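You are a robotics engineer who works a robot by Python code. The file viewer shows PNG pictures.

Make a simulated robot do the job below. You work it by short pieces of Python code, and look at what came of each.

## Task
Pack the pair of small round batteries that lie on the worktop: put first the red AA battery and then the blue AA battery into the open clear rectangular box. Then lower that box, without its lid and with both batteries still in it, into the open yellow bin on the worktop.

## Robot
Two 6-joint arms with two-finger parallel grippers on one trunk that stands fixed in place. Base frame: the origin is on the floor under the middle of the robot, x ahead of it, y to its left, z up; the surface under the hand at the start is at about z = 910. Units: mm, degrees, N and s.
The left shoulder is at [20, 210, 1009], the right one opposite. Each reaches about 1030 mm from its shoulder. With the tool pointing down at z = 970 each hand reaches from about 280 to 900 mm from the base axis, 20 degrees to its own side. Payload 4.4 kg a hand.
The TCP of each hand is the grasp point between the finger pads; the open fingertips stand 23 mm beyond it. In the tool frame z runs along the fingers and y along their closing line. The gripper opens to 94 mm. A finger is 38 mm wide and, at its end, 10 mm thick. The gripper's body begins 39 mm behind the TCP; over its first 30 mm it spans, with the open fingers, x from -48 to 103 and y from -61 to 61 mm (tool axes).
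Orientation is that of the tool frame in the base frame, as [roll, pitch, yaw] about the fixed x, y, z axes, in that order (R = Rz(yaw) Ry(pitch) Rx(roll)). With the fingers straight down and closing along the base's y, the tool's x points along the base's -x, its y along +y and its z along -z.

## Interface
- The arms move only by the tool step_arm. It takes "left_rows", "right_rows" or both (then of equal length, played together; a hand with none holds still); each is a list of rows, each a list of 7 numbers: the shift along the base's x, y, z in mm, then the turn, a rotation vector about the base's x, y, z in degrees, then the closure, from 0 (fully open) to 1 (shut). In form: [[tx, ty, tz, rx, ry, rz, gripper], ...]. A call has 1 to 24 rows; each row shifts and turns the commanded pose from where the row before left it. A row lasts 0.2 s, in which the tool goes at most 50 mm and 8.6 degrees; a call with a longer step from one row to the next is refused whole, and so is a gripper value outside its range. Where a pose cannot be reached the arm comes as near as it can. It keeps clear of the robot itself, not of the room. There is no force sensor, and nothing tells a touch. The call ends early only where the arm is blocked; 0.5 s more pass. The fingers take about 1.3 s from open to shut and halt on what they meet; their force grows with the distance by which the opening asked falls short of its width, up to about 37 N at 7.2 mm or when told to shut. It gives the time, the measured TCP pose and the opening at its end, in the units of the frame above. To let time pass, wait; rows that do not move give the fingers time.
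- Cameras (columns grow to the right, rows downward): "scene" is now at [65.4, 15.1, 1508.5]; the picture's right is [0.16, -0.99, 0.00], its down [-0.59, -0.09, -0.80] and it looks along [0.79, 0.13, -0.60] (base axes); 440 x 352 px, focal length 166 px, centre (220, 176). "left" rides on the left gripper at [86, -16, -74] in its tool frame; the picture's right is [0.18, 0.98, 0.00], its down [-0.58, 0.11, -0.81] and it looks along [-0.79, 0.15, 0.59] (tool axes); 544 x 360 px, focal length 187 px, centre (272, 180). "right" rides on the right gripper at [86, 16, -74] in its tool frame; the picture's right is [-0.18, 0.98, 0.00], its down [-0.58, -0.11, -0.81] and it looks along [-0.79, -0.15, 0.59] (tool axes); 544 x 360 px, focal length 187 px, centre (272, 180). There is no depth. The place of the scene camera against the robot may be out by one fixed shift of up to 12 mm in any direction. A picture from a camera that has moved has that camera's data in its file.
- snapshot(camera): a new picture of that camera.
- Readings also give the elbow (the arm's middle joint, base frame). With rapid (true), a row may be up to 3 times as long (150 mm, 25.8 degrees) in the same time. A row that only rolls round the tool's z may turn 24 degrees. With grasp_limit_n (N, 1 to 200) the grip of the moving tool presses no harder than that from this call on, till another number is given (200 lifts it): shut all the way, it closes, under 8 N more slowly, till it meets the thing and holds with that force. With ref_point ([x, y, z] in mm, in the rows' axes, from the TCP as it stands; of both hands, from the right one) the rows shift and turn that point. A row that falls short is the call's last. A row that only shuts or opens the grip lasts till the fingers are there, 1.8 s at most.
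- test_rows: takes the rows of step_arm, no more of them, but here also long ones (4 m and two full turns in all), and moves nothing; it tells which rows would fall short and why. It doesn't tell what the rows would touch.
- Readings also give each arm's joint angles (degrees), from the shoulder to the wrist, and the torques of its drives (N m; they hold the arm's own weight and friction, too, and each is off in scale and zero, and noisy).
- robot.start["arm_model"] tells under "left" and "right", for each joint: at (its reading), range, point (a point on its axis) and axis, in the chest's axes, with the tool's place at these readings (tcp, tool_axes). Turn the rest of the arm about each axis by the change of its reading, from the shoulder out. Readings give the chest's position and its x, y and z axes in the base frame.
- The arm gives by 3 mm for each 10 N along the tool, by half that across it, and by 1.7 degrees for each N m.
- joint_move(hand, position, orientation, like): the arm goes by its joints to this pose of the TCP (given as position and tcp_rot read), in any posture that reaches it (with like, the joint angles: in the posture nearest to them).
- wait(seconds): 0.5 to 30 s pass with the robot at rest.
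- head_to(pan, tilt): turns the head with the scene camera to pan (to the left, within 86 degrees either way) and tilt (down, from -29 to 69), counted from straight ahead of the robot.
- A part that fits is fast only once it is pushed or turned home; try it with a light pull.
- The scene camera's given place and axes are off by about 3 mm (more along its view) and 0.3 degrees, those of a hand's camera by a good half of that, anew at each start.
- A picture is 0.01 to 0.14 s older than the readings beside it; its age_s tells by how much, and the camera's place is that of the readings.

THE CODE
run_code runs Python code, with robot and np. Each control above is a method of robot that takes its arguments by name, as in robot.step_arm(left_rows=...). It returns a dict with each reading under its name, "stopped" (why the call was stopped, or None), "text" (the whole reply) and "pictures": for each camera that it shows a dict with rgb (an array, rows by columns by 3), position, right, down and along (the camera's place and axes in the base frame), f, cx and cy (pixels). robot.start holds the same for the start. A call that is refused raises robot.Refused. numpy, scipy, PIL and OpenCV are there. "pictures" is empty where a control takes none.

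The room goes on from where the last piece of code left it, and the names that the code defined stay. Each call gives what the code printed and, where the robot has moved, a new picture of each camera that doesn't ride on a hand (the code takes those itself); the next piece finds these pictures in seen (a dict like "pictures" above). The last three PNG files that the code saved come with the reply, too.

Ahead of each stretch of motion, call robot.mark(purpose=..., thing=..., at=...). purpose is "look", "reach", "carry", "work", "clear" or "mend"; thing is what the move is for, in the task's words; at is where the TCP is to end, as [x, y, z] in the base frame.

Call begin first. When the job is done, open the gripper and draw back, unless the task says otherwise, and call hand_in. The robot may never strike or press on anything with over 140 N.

Request:
begin()

```text
The code runs in /workdir/runs/start0.
time_s: 0.0
left_position: [568.3, 256.3, 1281.7]
left_tcp_rot: [180.0, 0.0, 179.9]
left_gripper_width: 93.8
left_joint angles: [-18.2, 17.6, 0.0, 81.5, -19.0, 87.7, 20.0]
left_joint torques: [-7.38, -18.88, -0.23, -10.3, -1.21, 0.0, 0.0]
left_elbow: [191.8, 303.8, 1434.5]
right_position: [491.2, -200.8, 1342.9]
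right_tcp_rot: [179.9, 0.1, 180.0]
right_gripper_width: 93.9
right_joint angles: [-29.0, 10.6, 0.0, 85.1, -17.5, 94.1, 29.2]
right_joint torques: [-5.59, -13.53, 0.02, -10.9, -1.25, 0.04, 0.05]
right_elbow: [130.2, -307.8, 1454.0]
chest position: [0.5, 0.5, 1007.9]
chest axes: [[1.0, 0.0, 0.0], [0.0, 1.0, 0.0], [0.0, 0.0, 1.0]]
head pan, tilt: [9.0, 36.9]
at 0 s; pictures: scene
```

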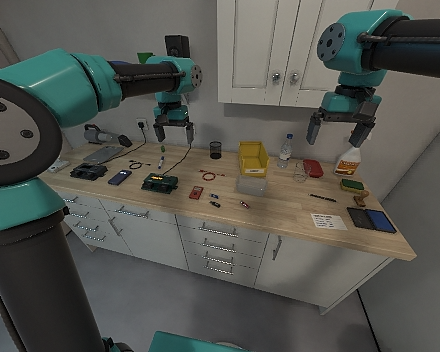

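```python
import numpy as np, cv2, json
from PIL import Image
print(robot.start.keys())
print(robot.start['text'])
print(robot.start['arm_model'])
def save(p,name,scale=2,crop=None):
    im=Image.fromarray(p['rgb'])
    if crop: im=im.crop(crop)
    im=im.resize((int(im.width*scale),int(im.height*scale)),Image.LANCZOS)
    im.save(name)
P={}
for c in ['scene','left','right']:
    r=robot.snapshot(camera=c)
    P[c]=r['pictures'][c]
    print(c,{k:v for k,v in P[c].items() if k!='rgb'})
save(P['scene'],'s.png',6,(150,120,360,250))
save(P['left'],'l.png',2.5)
save(P['right'],'r.png',2.5)
```

```text
dict_keys(['stopped', 'text', 'time_s', 'left_position', 'left_tcp_rot', 'left_gripper_width', 'left_joint angles', 'left_joint torques', 'left_elbow', 'right_position', 'right_tcp_rot', 'right_gripper_width', 'right_joint angles', 'right_joint torques', 'right_elbow', 'chest position', 'chest axes', 'head pan, tilt', 'pictures', 'arm_model'])
time_s: 0.0
left_position: [568.3, 256.3, 1281.7]
left_tcp_rot: [180.0, 0.0, 179.9]
left_gripper_width: 93.8
left_joint angles: [-18.2, 17.6, 0.0, 81.5, -19.0, 87.7, 20.0]
left_joint torques: [-7.38, -18.88, -0.23, -10.3, -1.21, 0.0, 0.0]
left_elbow: [191.8, 303.8, 1434.5]
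right_position: [491.2, -200.8, 1342.9]
right_tcp_rot: [179.9, 0.1, 180.0]
right_gripper_width: 93.9
right_joint angles: [-29.0, 10.6, 0.0, 85.1, -17.5, 94.1, 29.2]
right_joint torques: [-5.59, -13.53, 0.02, -10.9, -1.25, 0.04, 0.05]
right_elbow: [130.2, -307.8, 1454.0]
chest position: [0.5, 0.5, 1007.9]
chest axes: [[1.0, 0.0, 0.0], [0.0, 1.0, 0.0], [0.0, 0.0, 1.0]]
head pan, tilt: [9.0, 36.9]
{'left': {'at': [-18.23, 17.55, 0.0, 81.46, -19.02, 87.65, 20.05], 'range': [[-129.0, 129.0], [-84.0, 118.0], [0.0, 0.0], [2.0, 147.0], [-164.0, 164.0], [-115.0, 115.0], [-172.0, 172.0]], 'point': [[20.0, 148.4, -167.7], [20.0, 209.6, 0.0], [60.2, 243.0, 130.2], [191.1, 305.3, 426.5], [308.4, 276.5, 460.4], [569.0, 256.2, 450.0], [568.9, 256.2, 380.0]], 'axis': [[0.0, 0.3429, 0.9394], [0.3129, 0.8922, -0.3257], [0.0, 0.0, 0.0], [0.3129, 0.8922, -0.3257], [-0.9381, 0.344, 0.0412], [0.3443, 0.9389, -0.0001], [0.0002, 0.0, 1.0]], 'slides': [False, False, False, False, False, False, False], 'tcp': [568.9, 256.2, 273.0], 'tool_axes': [[-1.0, 0.0016, 0.0002], [0.0016, 1.0, 0.0], [-0.0002, 0.0, -1.0]]}, 'right': {'at': [-28.99, 10.62, 0.0, 85.1, -17.48, 94.1, 29.23], 'range': [[-129.0, 129.0], [-84.0, 118.0], [0.0, 0.0], [2.0, 147.0], [-164.0, 164.0], [-115.0, 115.0], [-172.0, 172.0]], 'point': [[20.0, -148.4, -167.7], [20.0, -209.6, 0.0], [42.6, -245.1, 133.8], [130.7, -307.0, 445.6], [237.4, -261.4, 493.2], [491.1, -200.4, 511.2], [491.1, -200.3, 441.2]], 'axis': [[0.0, 0.3429, -0.9394], [-0.4846, 0.8217, 0.3], [0.0, 0.0, 0.0], [-0.4846, 0.8217, 0.3], [0.8704, 0.4871, 0.0716], [-0.4884, 0.8726, 0.0004], [-0.0001, 0.0004, -1.0]], 'slides': [False, False, False, False, False, False, False], 'tcp': [491.1, -200.3, 334.2], 'tool_axes': [[-1.0, -0.0001, 0.0001], [-0.0001, 1.0, 0.0004], [-0.0001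, 0.0004, -1.0]]}}
scene {'position': array([  65.4,   15.1, 1508.5]), 'right': array([ 0.1565, -0.9877,  0.    ]), 'down': array([-0.5928, -0.0939, -0.7999]), 'along': array([ 0.79  ,  0.1252, -0.6002]), 'f': 166.1, 'cx': 220.0, 'cy': 176.0, 'age_s': 0.047}
left {'position': array([ 481.1,  239.5, 1355.5]), 'right': array([-1.814e-01,  9.834e-01, -3.000e-04]), 'down': array([0.581 , 0.1074, 0.8069]), 'along': array([ 0.7935,  0.1461, -0.5908]), 'f': 187.2, 'cx': 272.0, 'cy': 180.0, 'age_s': 0.043}
right {'position': array([ 404.5, -183.9, 1417.8]), 'right': array([0.1852, 0.9827, 0.0019]), 'down': array([ 0.5812, -0.111 ,  0.8062]), 'along': array([ 0.7925, -0.1482, -0.5916]), 'f': 187.2, 'cx': 272.0, 'cy': 180.0, 'age_s': 0.053}
at 0 s; pictures: s.png, l.png, r.png
```

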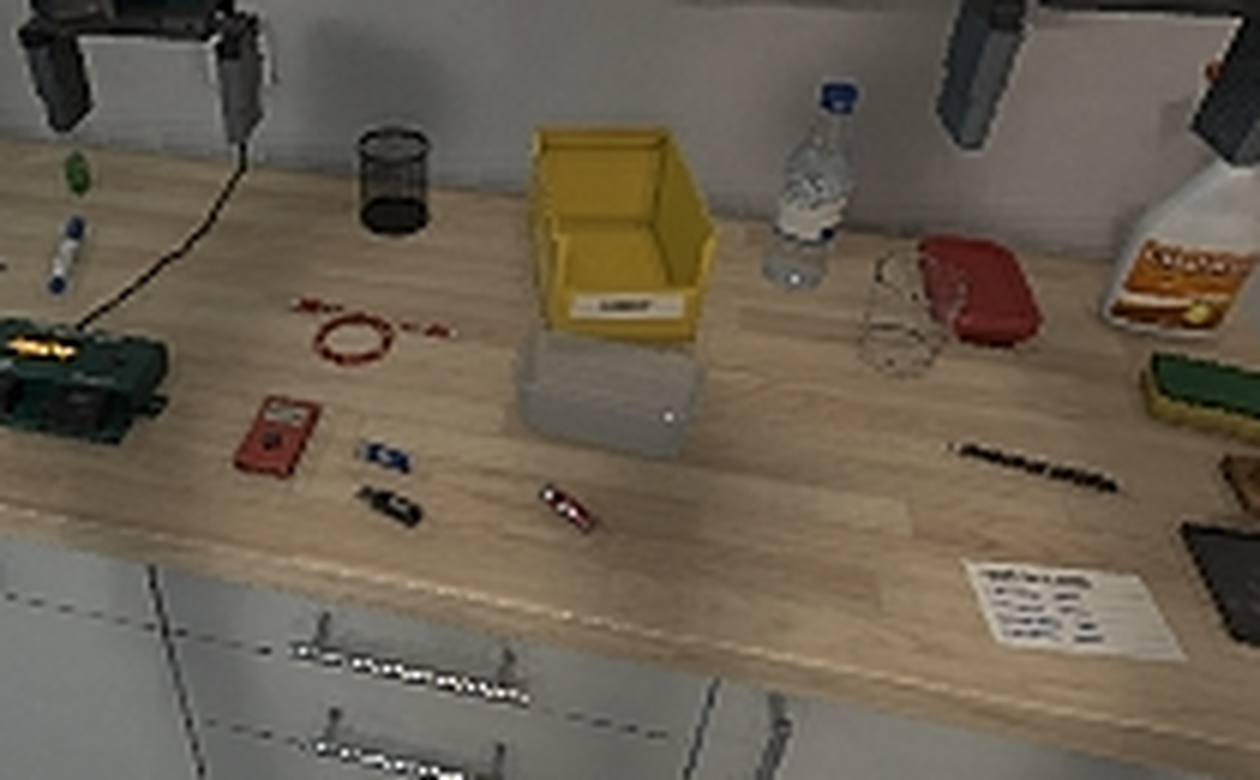

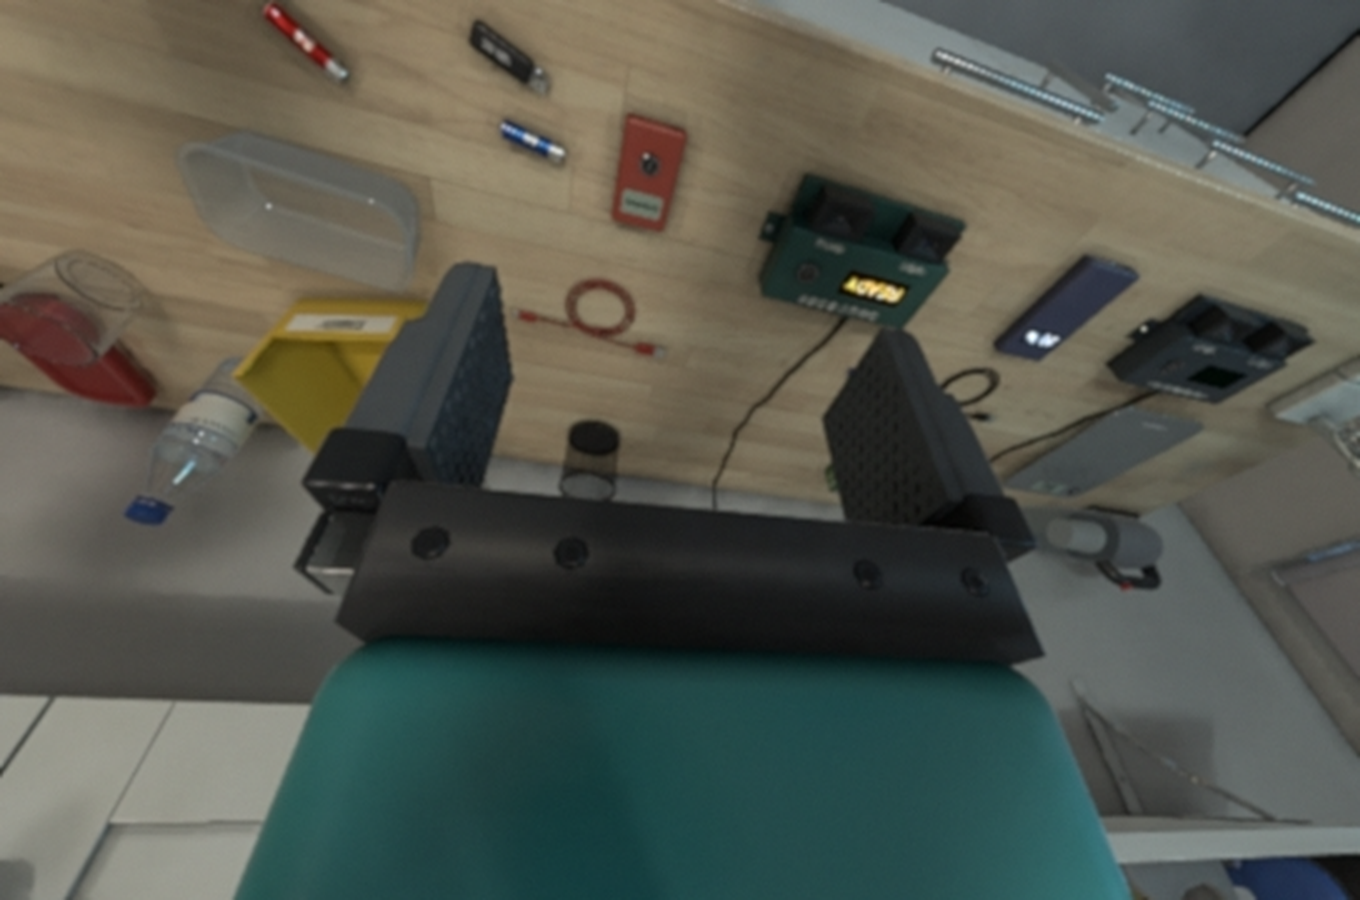

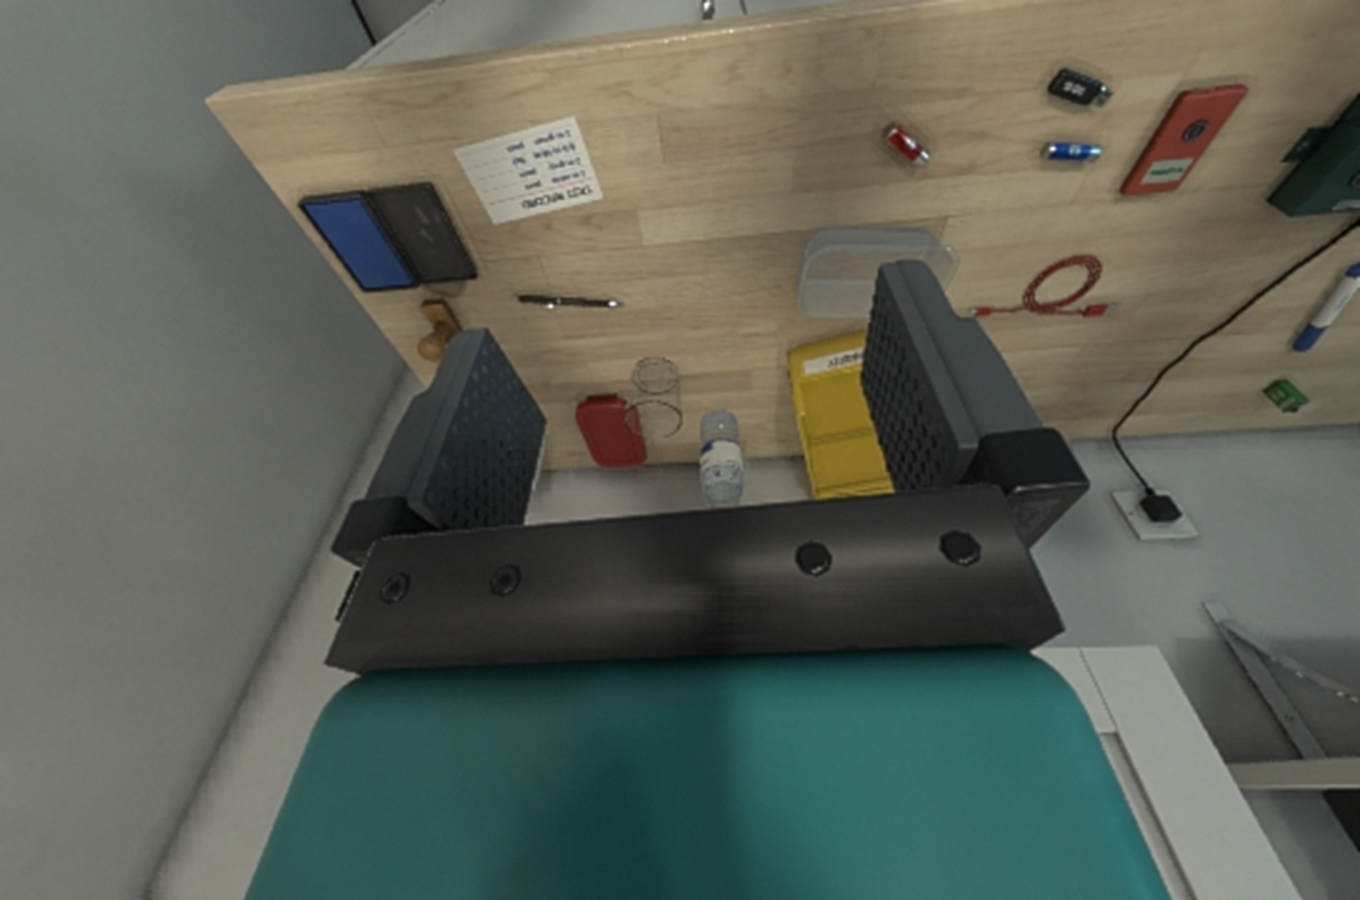

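```python
def crop(p,name,box,scale):
    im=Image.fromarray(p['rgb']).crop(box)
    im=im.resize((int(im.width*scale),int(im.height*scale)),Image.BICUBIC)
    a=np.array(im).copy()
    x0,y0,x1,y1=box
    for x in range((x0//10+1)*10,x1,10):
        X=int((x-x0)*scale); cv2.line(a,(X,0),(X,8),(255,255,0),1); cv2.putText(a,str(x),(X-12,22),0,0.4,(255,255,0),1)
    for y in range((y0//10+1)*10,y1,10):
        Y=int((y-y0)*scale); cv2.line(a,(0,Y),(8,Y),(255,255,0),1); cv2.putText(a,str(y),(10,Y+4),0,0.4,(255,255,0),1)
    Image.fromarray(a).save(name)
crop(P['left'],'l.png',(60,0,240,190),7)
crop(P['right'],'r.png',(300,20,460,210),7)
crop(P['scene'],'s.png',(200,130,290,220),12)
```

```text
at 0 s; pictures: l.png, r.png, s.png
```

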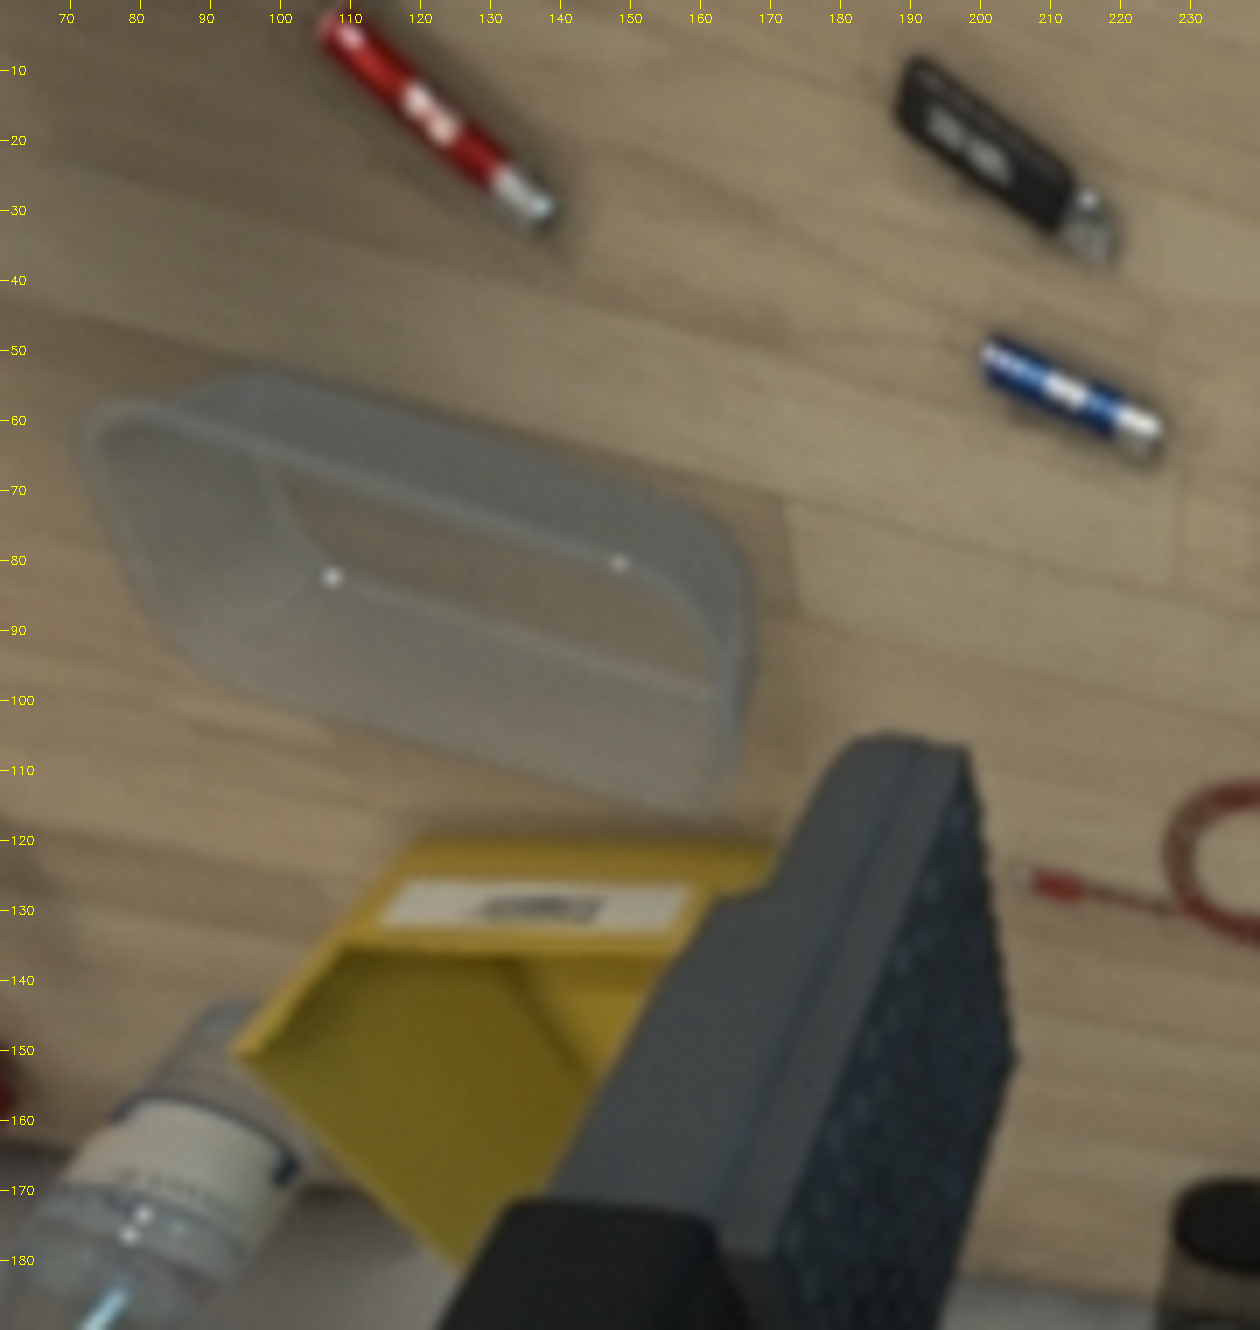

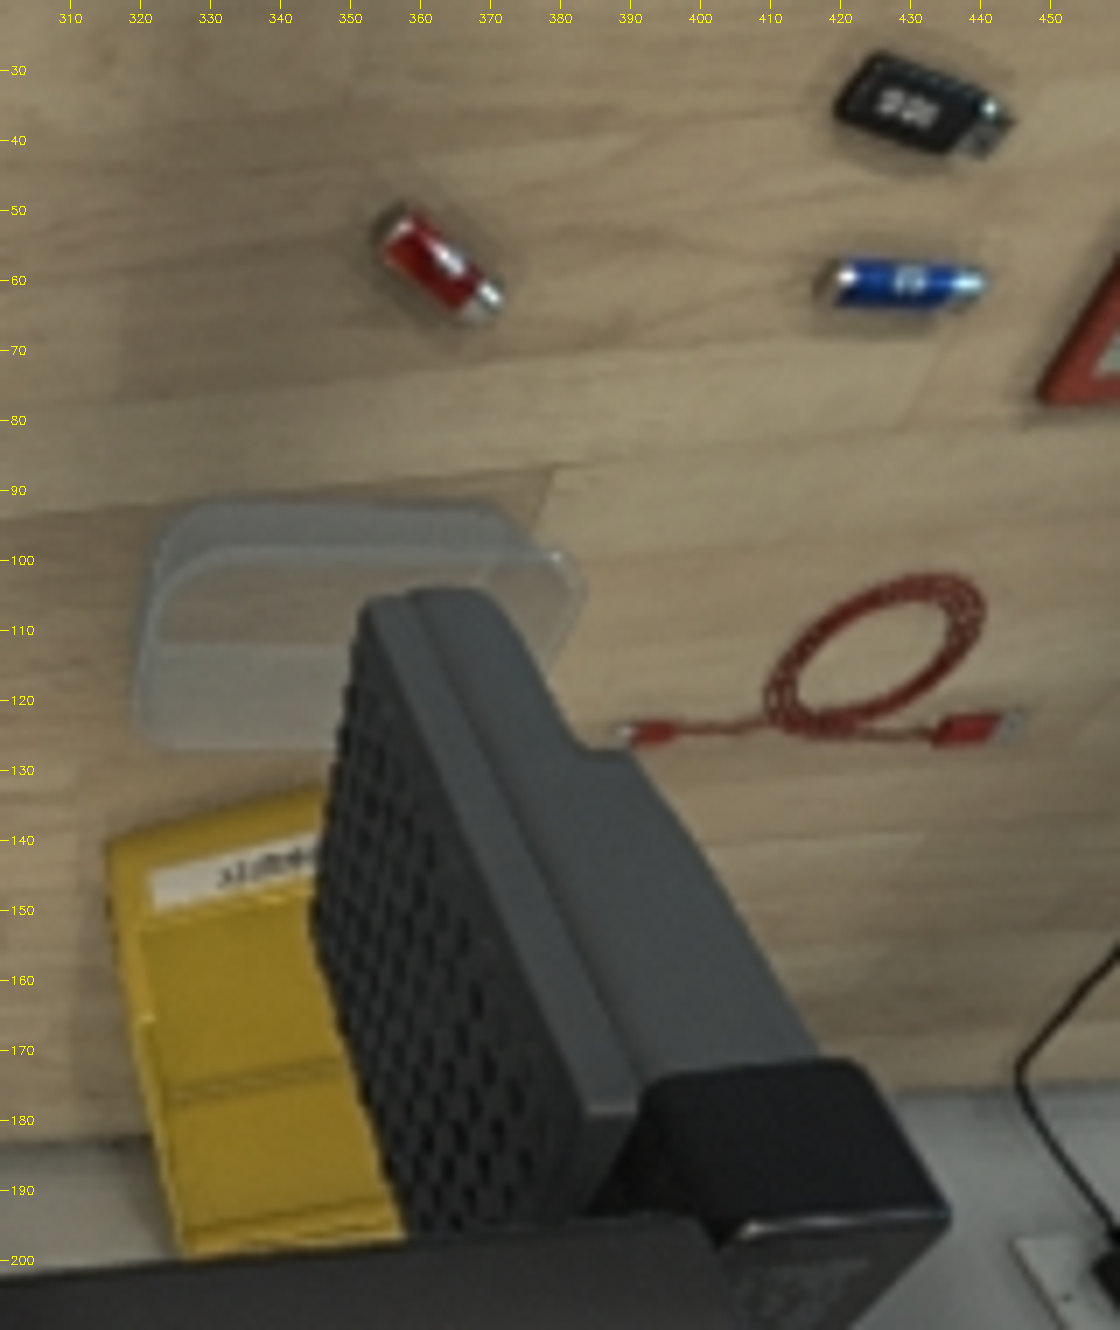

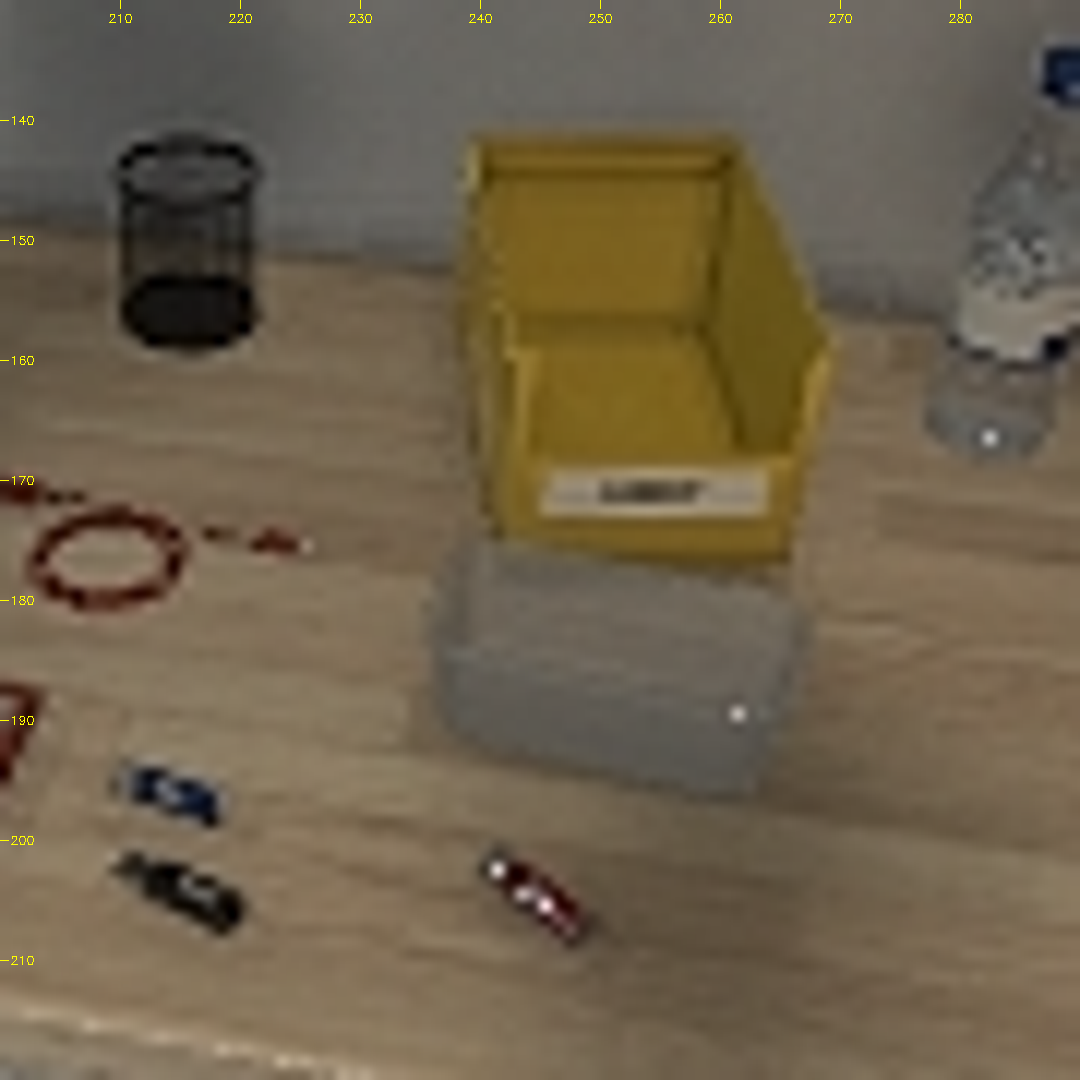

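```python
def ray(p,u,v):
    d=p['along']+p['right']*(u-p['cx'])/p['f']+p['down']*(v-p['cy'])/p['f']
    return np.array(p['position'],float),d/np.linalg.norm(d)
def onz(p,u,v,z):
    o,d=ray(p,u,v); return o+d*(z-o[2])/d[2]
def tri(obs):
    A=np.zeros((3,3));b=np.zeros(3);rs=[]
    for p,u,v in obs:
        o,d=ray(p,u,v);M=np.eye(3)-np.outer(d,d);A+=M;b+=M@o;rs.append((o,M))
    x=np.linalg.solve(A,b)
    return x.round(1),[round(float(np.linalg.norm(M@(x-o))),1) for o,M in rs]
def proj(p,X):
    d=np.array(X,float)-p['position']
    z=d@p['along']
    return np.stack([p['cx']+p['f']*(d@p['right'])/z,p['cy']+p['f']*(d@p['down'])/z],-1)
L,R,S=P['left'],P['right'],P['scene']
print('red mid',tri([(L,122.5,17),(R,362.5,57.5),(S,245,204.7)]),tri([(L,122.5,17),(R,362.5,57.5)]))
print('red a',tri([(L,107,3.5),(R,355.5,52.5)]),'red b',tri([(L,137.5,30.5),(R,369.7,63.5)]))
print('blue mid',tri([(L,213,57),(R,429,60.7),(S,214.3,196)]),tri([(L,213,57),(R,429,60.7)]))
print('blue a',tri([(L,201,51),(R,419,60.7)]),'blue b',tri([(L,225,63.5),(R,438.5,61)]))
print('usb',tri([(L,198.5,20.5),(R,429.5,35.3)]))
print('tile corner',tri([(L,171.5,71),(R,379,87)]))
print('bin front right bottom',tri([(L,119.5,120),(R,315.5,140),(S,265.5,176.7)]))
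print('bin front right lip',tri([(L,109,135.5),(R,319,153),(S,265.7,168)]))
print('bin right top front',tri([(L,93.5,150.3),(R,320.5,165.5),(S,269,158.5)]))
print('bin right top back',tri([(R,326,199),(S,261.3,141.3)]))
for n,(u,v) in dict(fl=(241.5,176),fr=(265.5,176.7),bl=(240,156.5),br=(259,157)).items(): print(n,onz(S,u,v,910))
for n,(u,v) in dict(fl=(243,159),fr=(269,158.5),bl=(239.5,141.3),br=(261.3,141.3)).items(): print(n,onz(S,u,v,1030))
```

```text
red mid (array([626.8, -10.1, 923. ]), [4.0, 2.9, 6.4]) (array([626.7,  -6.6, 921.5]), [0.4, 0.4])
red a (array([612.2, -24.7, 921.6]), [0.9, 0.9]) red b (array([643. ,  12.7, 922.5]), [0.6, 0.6])
blue mid (array([661.7, 145.4, 925.8]), [4.1, 3.0, 6.7]) (array([661.7, 149.4, 925. ]), [0.5, 0.5])
blue a (array([656.4, 126.1, 924.5]), [1.6, 1.6]) blue b (array([669. , 173.4, 923.5]), [0.8, 0.8])
usb (array([606.8, 127.3, 923.7]), [0.8, 0.8])
tile corner (array([712.7,  54.1, 914.1]), [1.4, 1.4])
bin front right bottom (array([ 870.7, -119.6,  919.4]), [4.0, 3.9, 7.5])
bin front right lip (array([ 871.3, -114.8,  981.3]), [1.8, 1.8, 3.4])
bin right top front (array([ 866.6, -119.7, 1042. ]), [4.2, 3.7, 7.6])
bin right top back (array([1064.9,  -92.2, 1050.2]), [3.8, 3.8])
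fl [873.36241083  12.45951698 910.        ]
fr [ 888.79544259 -129.43311901  910.        ]
bl [1103.8222673    35.54532219  910.        ]
br [1117.86955623  -97.81039388  910.        ]
fl [ 870.7063276    13.29326413 1030.        ]
fr [ 898.84013949 -129.84504059 1030.        ]
bl [1095.35252402   46.98749927 1030.        ]
br [1118.04606816  -96.2355905  1030.        ]
at 0 s; pictures: none, as the robot has not moved
```

```python
from scipy.optimize import least_squares
from scipy.spatial.transform import Rotation as Rot
def rr_sdf(X,cx,cy,yaw,l,w,r):
    c,s=np.cos(np.radians(yaw)),np.sin(np.radians(yaw))
    a=(X[0]-cx)*c+(X[1]-cy)*s; b=-(X[0]-cx)*s+(X[1]-cy)*c
    q=np.array([abs(a)-l/2+r,abs(b)-w/2+r])
    return np.linalg.norm(np.maximum(q,0))+min(max(q),0)-r
rimL=[(82,57.5),(100,63.5),(120,70),(140,77),(150,80),(163.5,92),(165,100),(164,110),(155,116),(140,112),(120,106),(100,100),(90,95.5),(80,85),(75,73),(71.5,63)]
rimR=[(335,97.7),(350,97.8),(370,98.3),(325,126.7),(345,127),(319,118),(321,106),(383,105),(379,115)]
def res(x):
    return [rr_sdf(onz(p,u,v,x[6]),*x[:6]) for p,pts in((L,rimL),(R,rimR)) for u,v in pts]
f=least_squares(res,[740,-15,88,130,80,15,970]);print(f.x.round(1),np.round(f.fun,1))
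for u,v in [(100,53.5),(120,59),(140,66),(155,71.5),(108,82.5),(135,91),(160,99),(100,72)]: print('L',onz(L,u,v,915).round(1))
for u,v in [(335,91),(365,92.3),(325,112),(345,112)]: print('R',onz(R,u,v,915).round(1))
# upper cabinet
print(P['scene']['rgb'].shape)
crop(S,'s.png',(190,0,400,180),6)
```

```text
[741.8 -31.8  78.7 160.8  89.4  27.2 970.1] [ 0.2  0.1  0.6  0.1  1.   0.5  0.3 -3.3 -0.4  0.4 -0.3 -1.  -0.4 -0.4
 -0.7 -0.7 -0.5 -0.4 -1.3  0.7  1.1 -0.4  2.3 -0.1  2.5]
L [701.2 -82.4 915. ]
L [705.  -46.4 915. ]
L [712.2 -10.  915. ]
L [718.4  18.6 915. ]
L [764.3 -96.7 915. ]
L [775.  -42.9 915. ]
L [786.1  10.4 915. ]
L [ 741.8 -102.3  915. ]
R [703.1 -62.5 915. ]
R [722.4  19.6 915. ]
R [765. -87. 915.]
R [776.4 -27.2 915. ]
(352, 440, 3)
at 0 s; pictures: s.png
```

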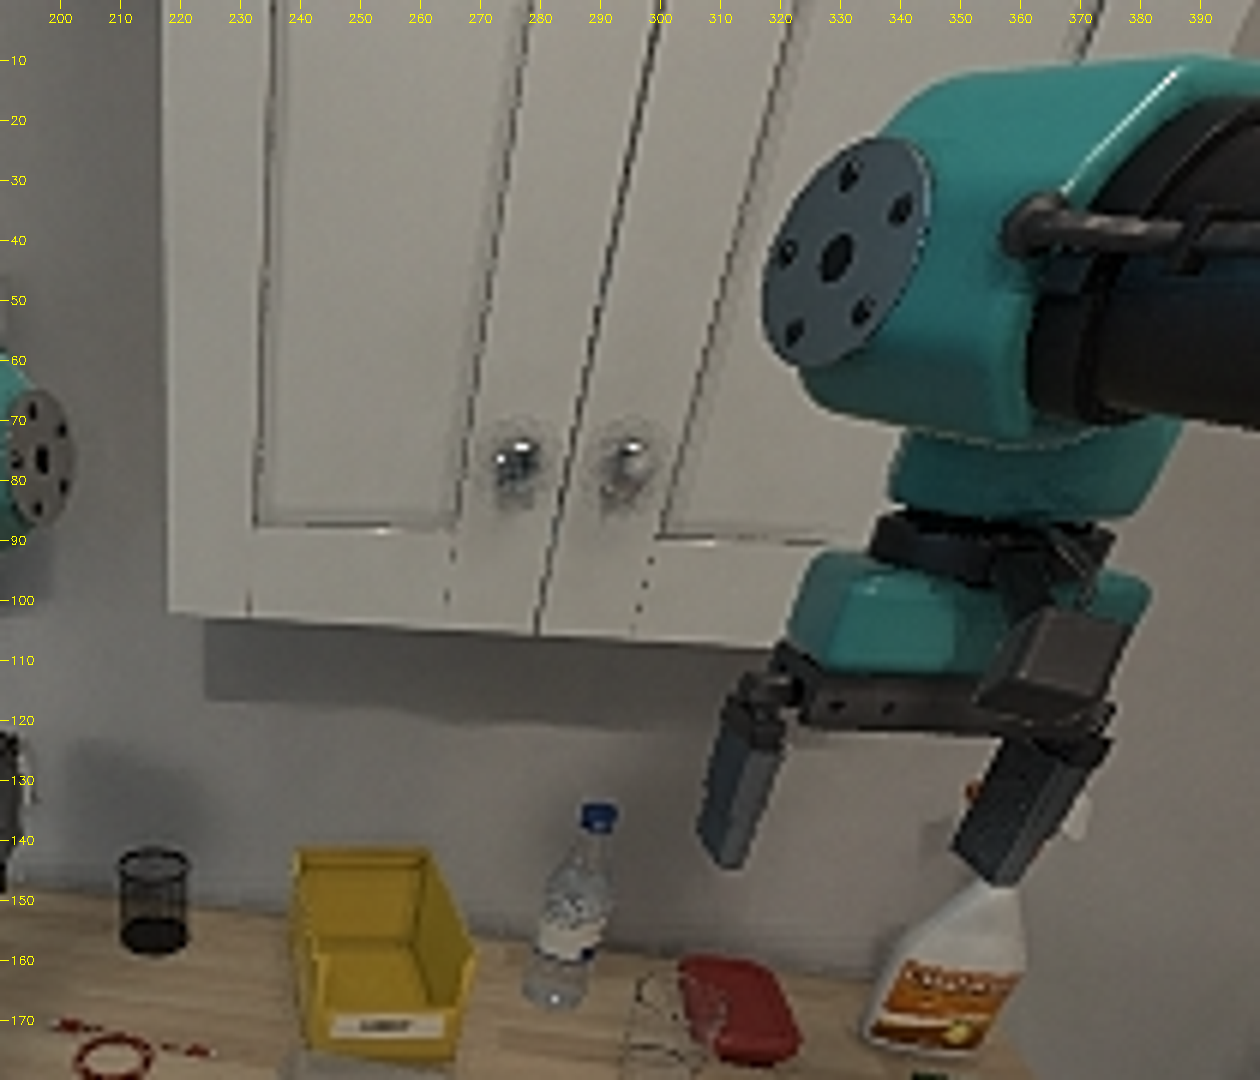

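```python
AM=robot.start['arm_model']; CH=np.array([0.5,0.5,1007.9])
def fk(q,hand='right'):
    m=AM[hand]; T=np.eye(4); pts=[]
    for i in range(7):
        a=np.array(m['axis'][i],float); p=np.array(m['point'][i],float)
        pts.append((T@np.r_[p,1])[:3]+CH)
        if np.linalg.norm(a)<.5: continue
        Rm=Rot.from_rotvec(a/np.linalg.norm(a)*np.radians(q[i]-m['at'][i])).as_matrix()
        M=np.eye(4);M[:3,:3]=Rm;M[:3,3]=p-Rm@p;T=T@M
    return (T@np.r_[m['tcp'],1])[:3]+CH, T[:3,:3]@np.array(m['tool_axes']).T, pts
def ik(pos,Rm,q0,hand='right'):
    idx=[0,1,3,4,5,6]
    def r(x):
        q=np.zeros(7);q[idx]=x;p,Rq,_=fk(q,hand)
        return np.r_[p-pos,200*Rot.from_matrix(Rq@Rm.T).as_rotvec()]
    f=least_squares(r,np.array(q0,float)[idx]);q=np.zeros(7);q[idx]=f.x
    return q,np.linalg.norm(f.fun)
def ori(az,tilt=0):
    # az: heading of tool x; tilt: fingers lean toward that heading
    a,t=np.radians(az),np.radians(tilt)
    h=np.array([np.cos(a),np.sin(a),0]);up=np.array([0,0,1.])
    x=h*np.cos(t)+up*np.sin(t); z=h*np.sin(t)-up*np.cos(t)
    return np.stack([x,np.cross(z,x),z],1)
q=np.array(robot.start['right_joint angles'])
for n,p,az,t in [('red',(627,-7,940),230.5,0),('box',(737,-60,943),258.7,0),('blue',(662,149,1000),255,0),('blue',(662,149,940),255,0),('box',(748,-3,943),258.7,0),('boxgrip',(748,-2,972),258.7,35),('lift',(748,-2,1030),258.7,35),('t',(740,-30,1060),290,35),('t',(740,-50,1060),330,35),('t',(760,-60,1060),367,35),('t',(930,-49,1060),367,35),('t',(930,-49,1110),367,35),('t',(930,-49,975),367,35),('t',(930,-49,975),367,40)]:
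    q,e=ik(np.array(p,float),ori(az,t),q); pts=fk(q)[2]; print(n,p,az,q.round(0),round(e,1),'elbow',pts[3].round(0),'wrist',pts[5].round(0))
print('cab',tri([(S,218,102),(R,1158/2.5,647/2.5)]), tri([(S,218,102),(L,305/2.5,703/2.5)]))
for x in (800,830,860):
    o,d=ray(S,260,105);print(o+d*(x-o[0])/d[0])
print(onz(S,230,152.5,914),onz(S,275,156.5,914))
```

```text
red (627, -7, 940) 230.5 [-26.  47.   0.  97. -24.  48.  -6.] 0.0 elbow [ 351. -155. 1337.] wrist [ 627.   -7. 1117.]
box (737, -60, 943) 258.7 [-19.  55.   0.  74. -22.  60. -47.] 0.0 elbow [ 404. -165. 1275.] wrist [ 737.  -60. 1120.]
blue (662, 149, 1000) 255 [-37.  58.   0.  70. -18.  66. -29.] 0.0 elbow [ 356.  -47. 1293.] wrist [ 662.  149. 1177.]
blue (662, 149, 940) 255 [-35.  61.   0.  73. -19.  59. -28.] 0.0 elbow [ 370.  -41. 1273.] wrist [ 662.  149. 1117.]
box (748, -3, 943) 258.7 [-23.  60.   0.  67. -21.  63. -45.] 0.0 elbow [ 412. -125. 1254.] wrist [ 748.   -3. 1120.]
boxgrip (748, -2, 972) 258.7 [-27.  70.   0.  52. -42.  95. -39.] 0.0 elbow [ 424.  -56. 1193.] wrist [ 768.   97. 1117.]
lift (748, -2, 1030) 258.7 [-28.  68.   0.  47. -42. 101. -43.] 0.0 elbow [ 416.  -54. 1207.] wrist [ 768.   97. 1175.]
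t (740, -30, 1060) 290 [-29.  54.   0.  73. -53.  79. -60.] 0.0 elbow [ 375. -109. 1299.] wrist [ 705.   65. 1205.]
t (740, -50, 1060) 330 [-25.  44.   0.  93. -67.  50. -82.] 0.0 elbow [ 340. -175. 1350.] wrist [6.520e+02 1.000e+00 1.205e+03]
t (760, -60, 1060) 367 [ -20.   40.    0.   95.  -60.   27. -123.] 0.0 elbow [ 334. -214. 1357.] wrist [ 659.  -72. 1205.]
t (930, -49, 1060) 367 [ -19.   71.    0.   28.  -28.   54. -164.] 0.0 elbow [ 452. -112. 1166.] wrist [ 829.  -61. 1205.]
t (930, -49, 1110) 367 [ -20.   73.    0.   16.  -27.   62. -167.] 7.2 elbow [ 452.  -98. 1155.] wrist [ 821.  -63. 1251.]
t (930, -49, 975) 367 [ -16.   70.    0.   43.  -34.   41. -156.] 0.0 elbow [ 455. -131. 1167.] wrist [ 829.  -61. 1120.]
t (930, -49, 975) 367 [ -16.   67.    0.   52.  -43.   32. -147.] 0.0 elbow [ 449. -145. 1187.] wrist [ 817.  -63. 1111.]
cab (array([ 928.2,  161.7, 1309.7]), [1.1, 1.1]) (array([ 731.8,  126.5, 1339.2]), [14.7, 14.7])
[ 800.          -34.17685336 1332.99762668]
[ 830.          -36.18924867 1325.83036395]
[ 860.          -38.20164399 1318.66310122]
[1143.60426508  111.55809363  914.        ] [1135.60458428 -208.97596043  914.        ]
at 0 s; pictures: none, as the robot has not moved
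```

```python
from scipy.spatial.transform import Slerp
from scipy.interpolate import CubicSpline, PchipInterpolator
def rmat(rpy): return Rot.from_euler('xyz',rpy,degrees=True).as_matrix()
cmd={'p':np.array(robot.start['right_position'],float),'R':rmat(robot.start['right_tcp_rot']),'g':0.0}
def gw(w): return float(np.clip(1-w/94.,0,1))
def plan(way,n,ease=True,gspan=None):
    """way: list of (pos,az,tilt,g) through-points after the present commanded pose; smooth path, n rows"""
    ps=[cmd['p']]+[np.array(w[0],float) for w in way]
    Rs=[cmd['R']]+[ori(w[1],w[2]) for w in way]
    gs=[cmd['g']]+[w[3] for w in way]
    d=[0]
    for i in range(1,len(ps)):
        d.append(d[-1]+max(np.linalg.norm(ps[i]-ps[i-1]),5.8*np.degrees(Rot.from_matrix(Rs[i]@Rs[i-1].T).magnitude()),1e-3))
    d=np.array(d)/d[-1]
    sp=PchipInterpolator(d,np.array(ps)); sl=Slerp(d,Rot.from_matrix(np.array(Rs)))
    if ease:
        k=np.arange(n)+.5; v=np.minimum(1,np.minimum(k,n-k)/min(2.5,n/2)); s=np.r_[0,np.cumsum(v)];s/=s[-1]
    else: s=np.linspace(0,1,n+1)
    s=np.clip(s,0,1);rows=[]
    for i in range(n):
        dp=sp(s[i+1])-sp(s[i]); dr=(sl(s[i+1])*sl(s[i]).inv()).as_rotvec(degrees=True)
        rows.append([*map(float,dp),*map(float,dr),float(np.interp(s[i+1],d,gs))])
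    return rows,(ps[-1],Rs[-1],gs[-1]),sp(s)
def show(r):
    Rm=rmat(r['right_tcp_rot'])
    print('t',r['time_s'],'stopped',r['stopped'],'pos',r['right_position'],'rot',r['right_tcp_rot'],'w',r['right_gripper_width'],'q',r['right_joint angles'],'tq',r['right_joint torques'])
    print(' err',(np.array(r['right_position'])-cmd['p']).round(1),Rot.from_matrix(Rm@cmd['R'].T).as_rotvec(degrees=True).round(2))
def go(way,n,test=True,**kw):
    rows,end,_=plan(way,n)
    a=np.array(rows);print('max step',np.linalg.norm(a[:,:3],axis=1).max().round(1),np.linalg.norm(a[:,3:6],axis=1).max().round(1))
    r=robot.step_arm(right_rows=rows,**kw)
    cmd['p'],cmd['R'],cmd['g']=end
    show(r);return r
def snap(c):
    return robot.snapshot(camera=c)['pictures'][c]
way=[((600,-45,1130),220,0,gw(55)),((627,-7,1015),230.5,0,gw(42))]
rows,_,pp=plan(way,13);print(pp.round(0));print(robot.test_rows(right_rows=rows)['text'])
```

```text
[[ 491. -201. 1343.]
 [ 495. -195. 1338.]
 [ 506. -179. 1323.]
 [ 524. -154. 1297.]
 [ 540. -131. 1270.]
 [ 555. -109. 1241.]
 [ 569.  -89. 1211.]
 [ 582.  -70. 1181.]
 [ 594.  -54. 1149.]
 [ 604.  -39. 1116.]
 [ 613.  -26. 1082.]
 [ 621.  -15. 1045.]
 [ 626.   -9. 1023.]
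 [ 627.   -7. 1015.]]
every row is in reach
at 0 s; pictures: scene
```

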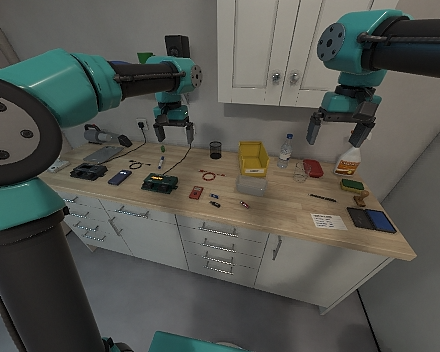

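```python
robot.mark(purpose='reach',thing='red AA battery',at=[627,-7,940])
r=go(way,13)
R1=snap('right');L1=snap('left')
print({k:v for k,v in R1.items() if k!='rgb'})
save(R1,'r.png',2.5)
```

```text
max step 40.3 5.4
t 3.1 stopped None pos [623.5, -5.7, 1018.9] rot [-179.6, -0.2, -129.5] w 41.9 q [-28.7, 42.0, 0.0, 93.0, -21.5, 56.9, -8.1] tq [-9.53, -28.79, 0.01, -9.93, -1.12, 0.01, 0.07]
 err [-3.5  1.3  3.9] [-0.41 -0.18  0.  ]
{'position': array([ 558.1,  -62. , 1091.8]), 'right': array([-0.6424,  0.7664, -0.0058]), 'down': array([0.4508, 0.3839, 0.8059]), 'along': array([ 0.6199,  0.515 , -0.592 ]), 'f': 187.2, 'cx': 272.0, 'cy': 180.0, 'age_s': 0.04}
at 3 s; pictures: scene, r.png
```

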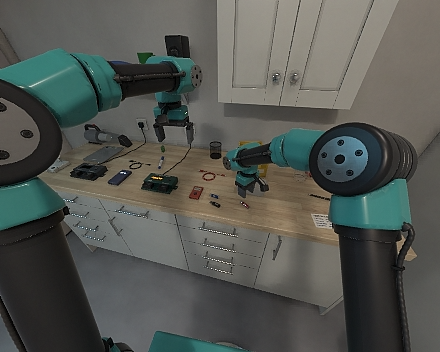

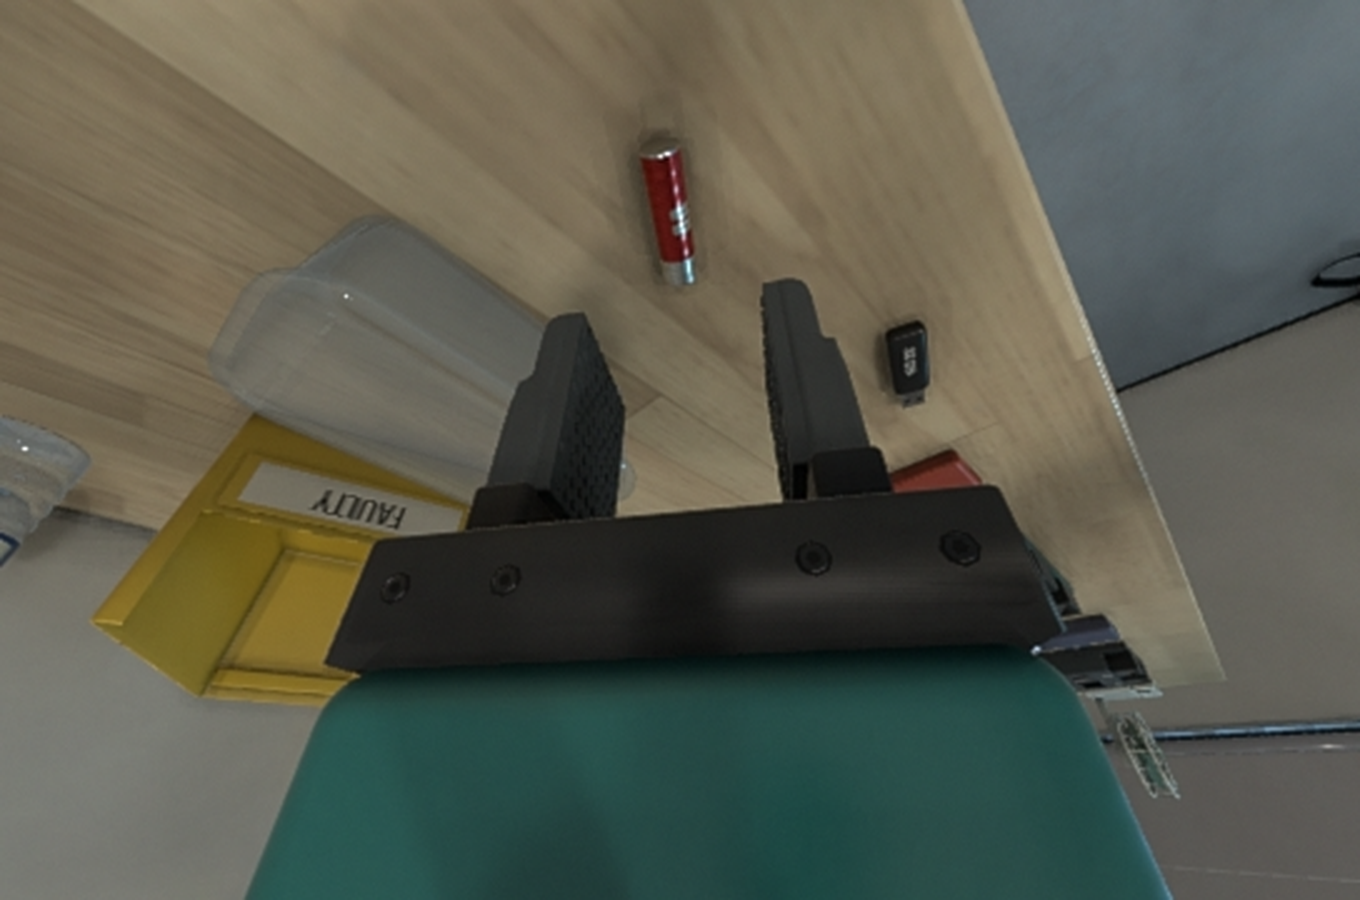

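```python
r=robot.snapshot(camera='right');R1=r['pictures']['right'];print(r['text'])
crop(R1,'r.png',(220,35,390,185),7)
crop(R1,'r2.png',(20,70,230,300),5.5)
```

```text
taken
at 3 s; pictures: r.png, r2.png
```

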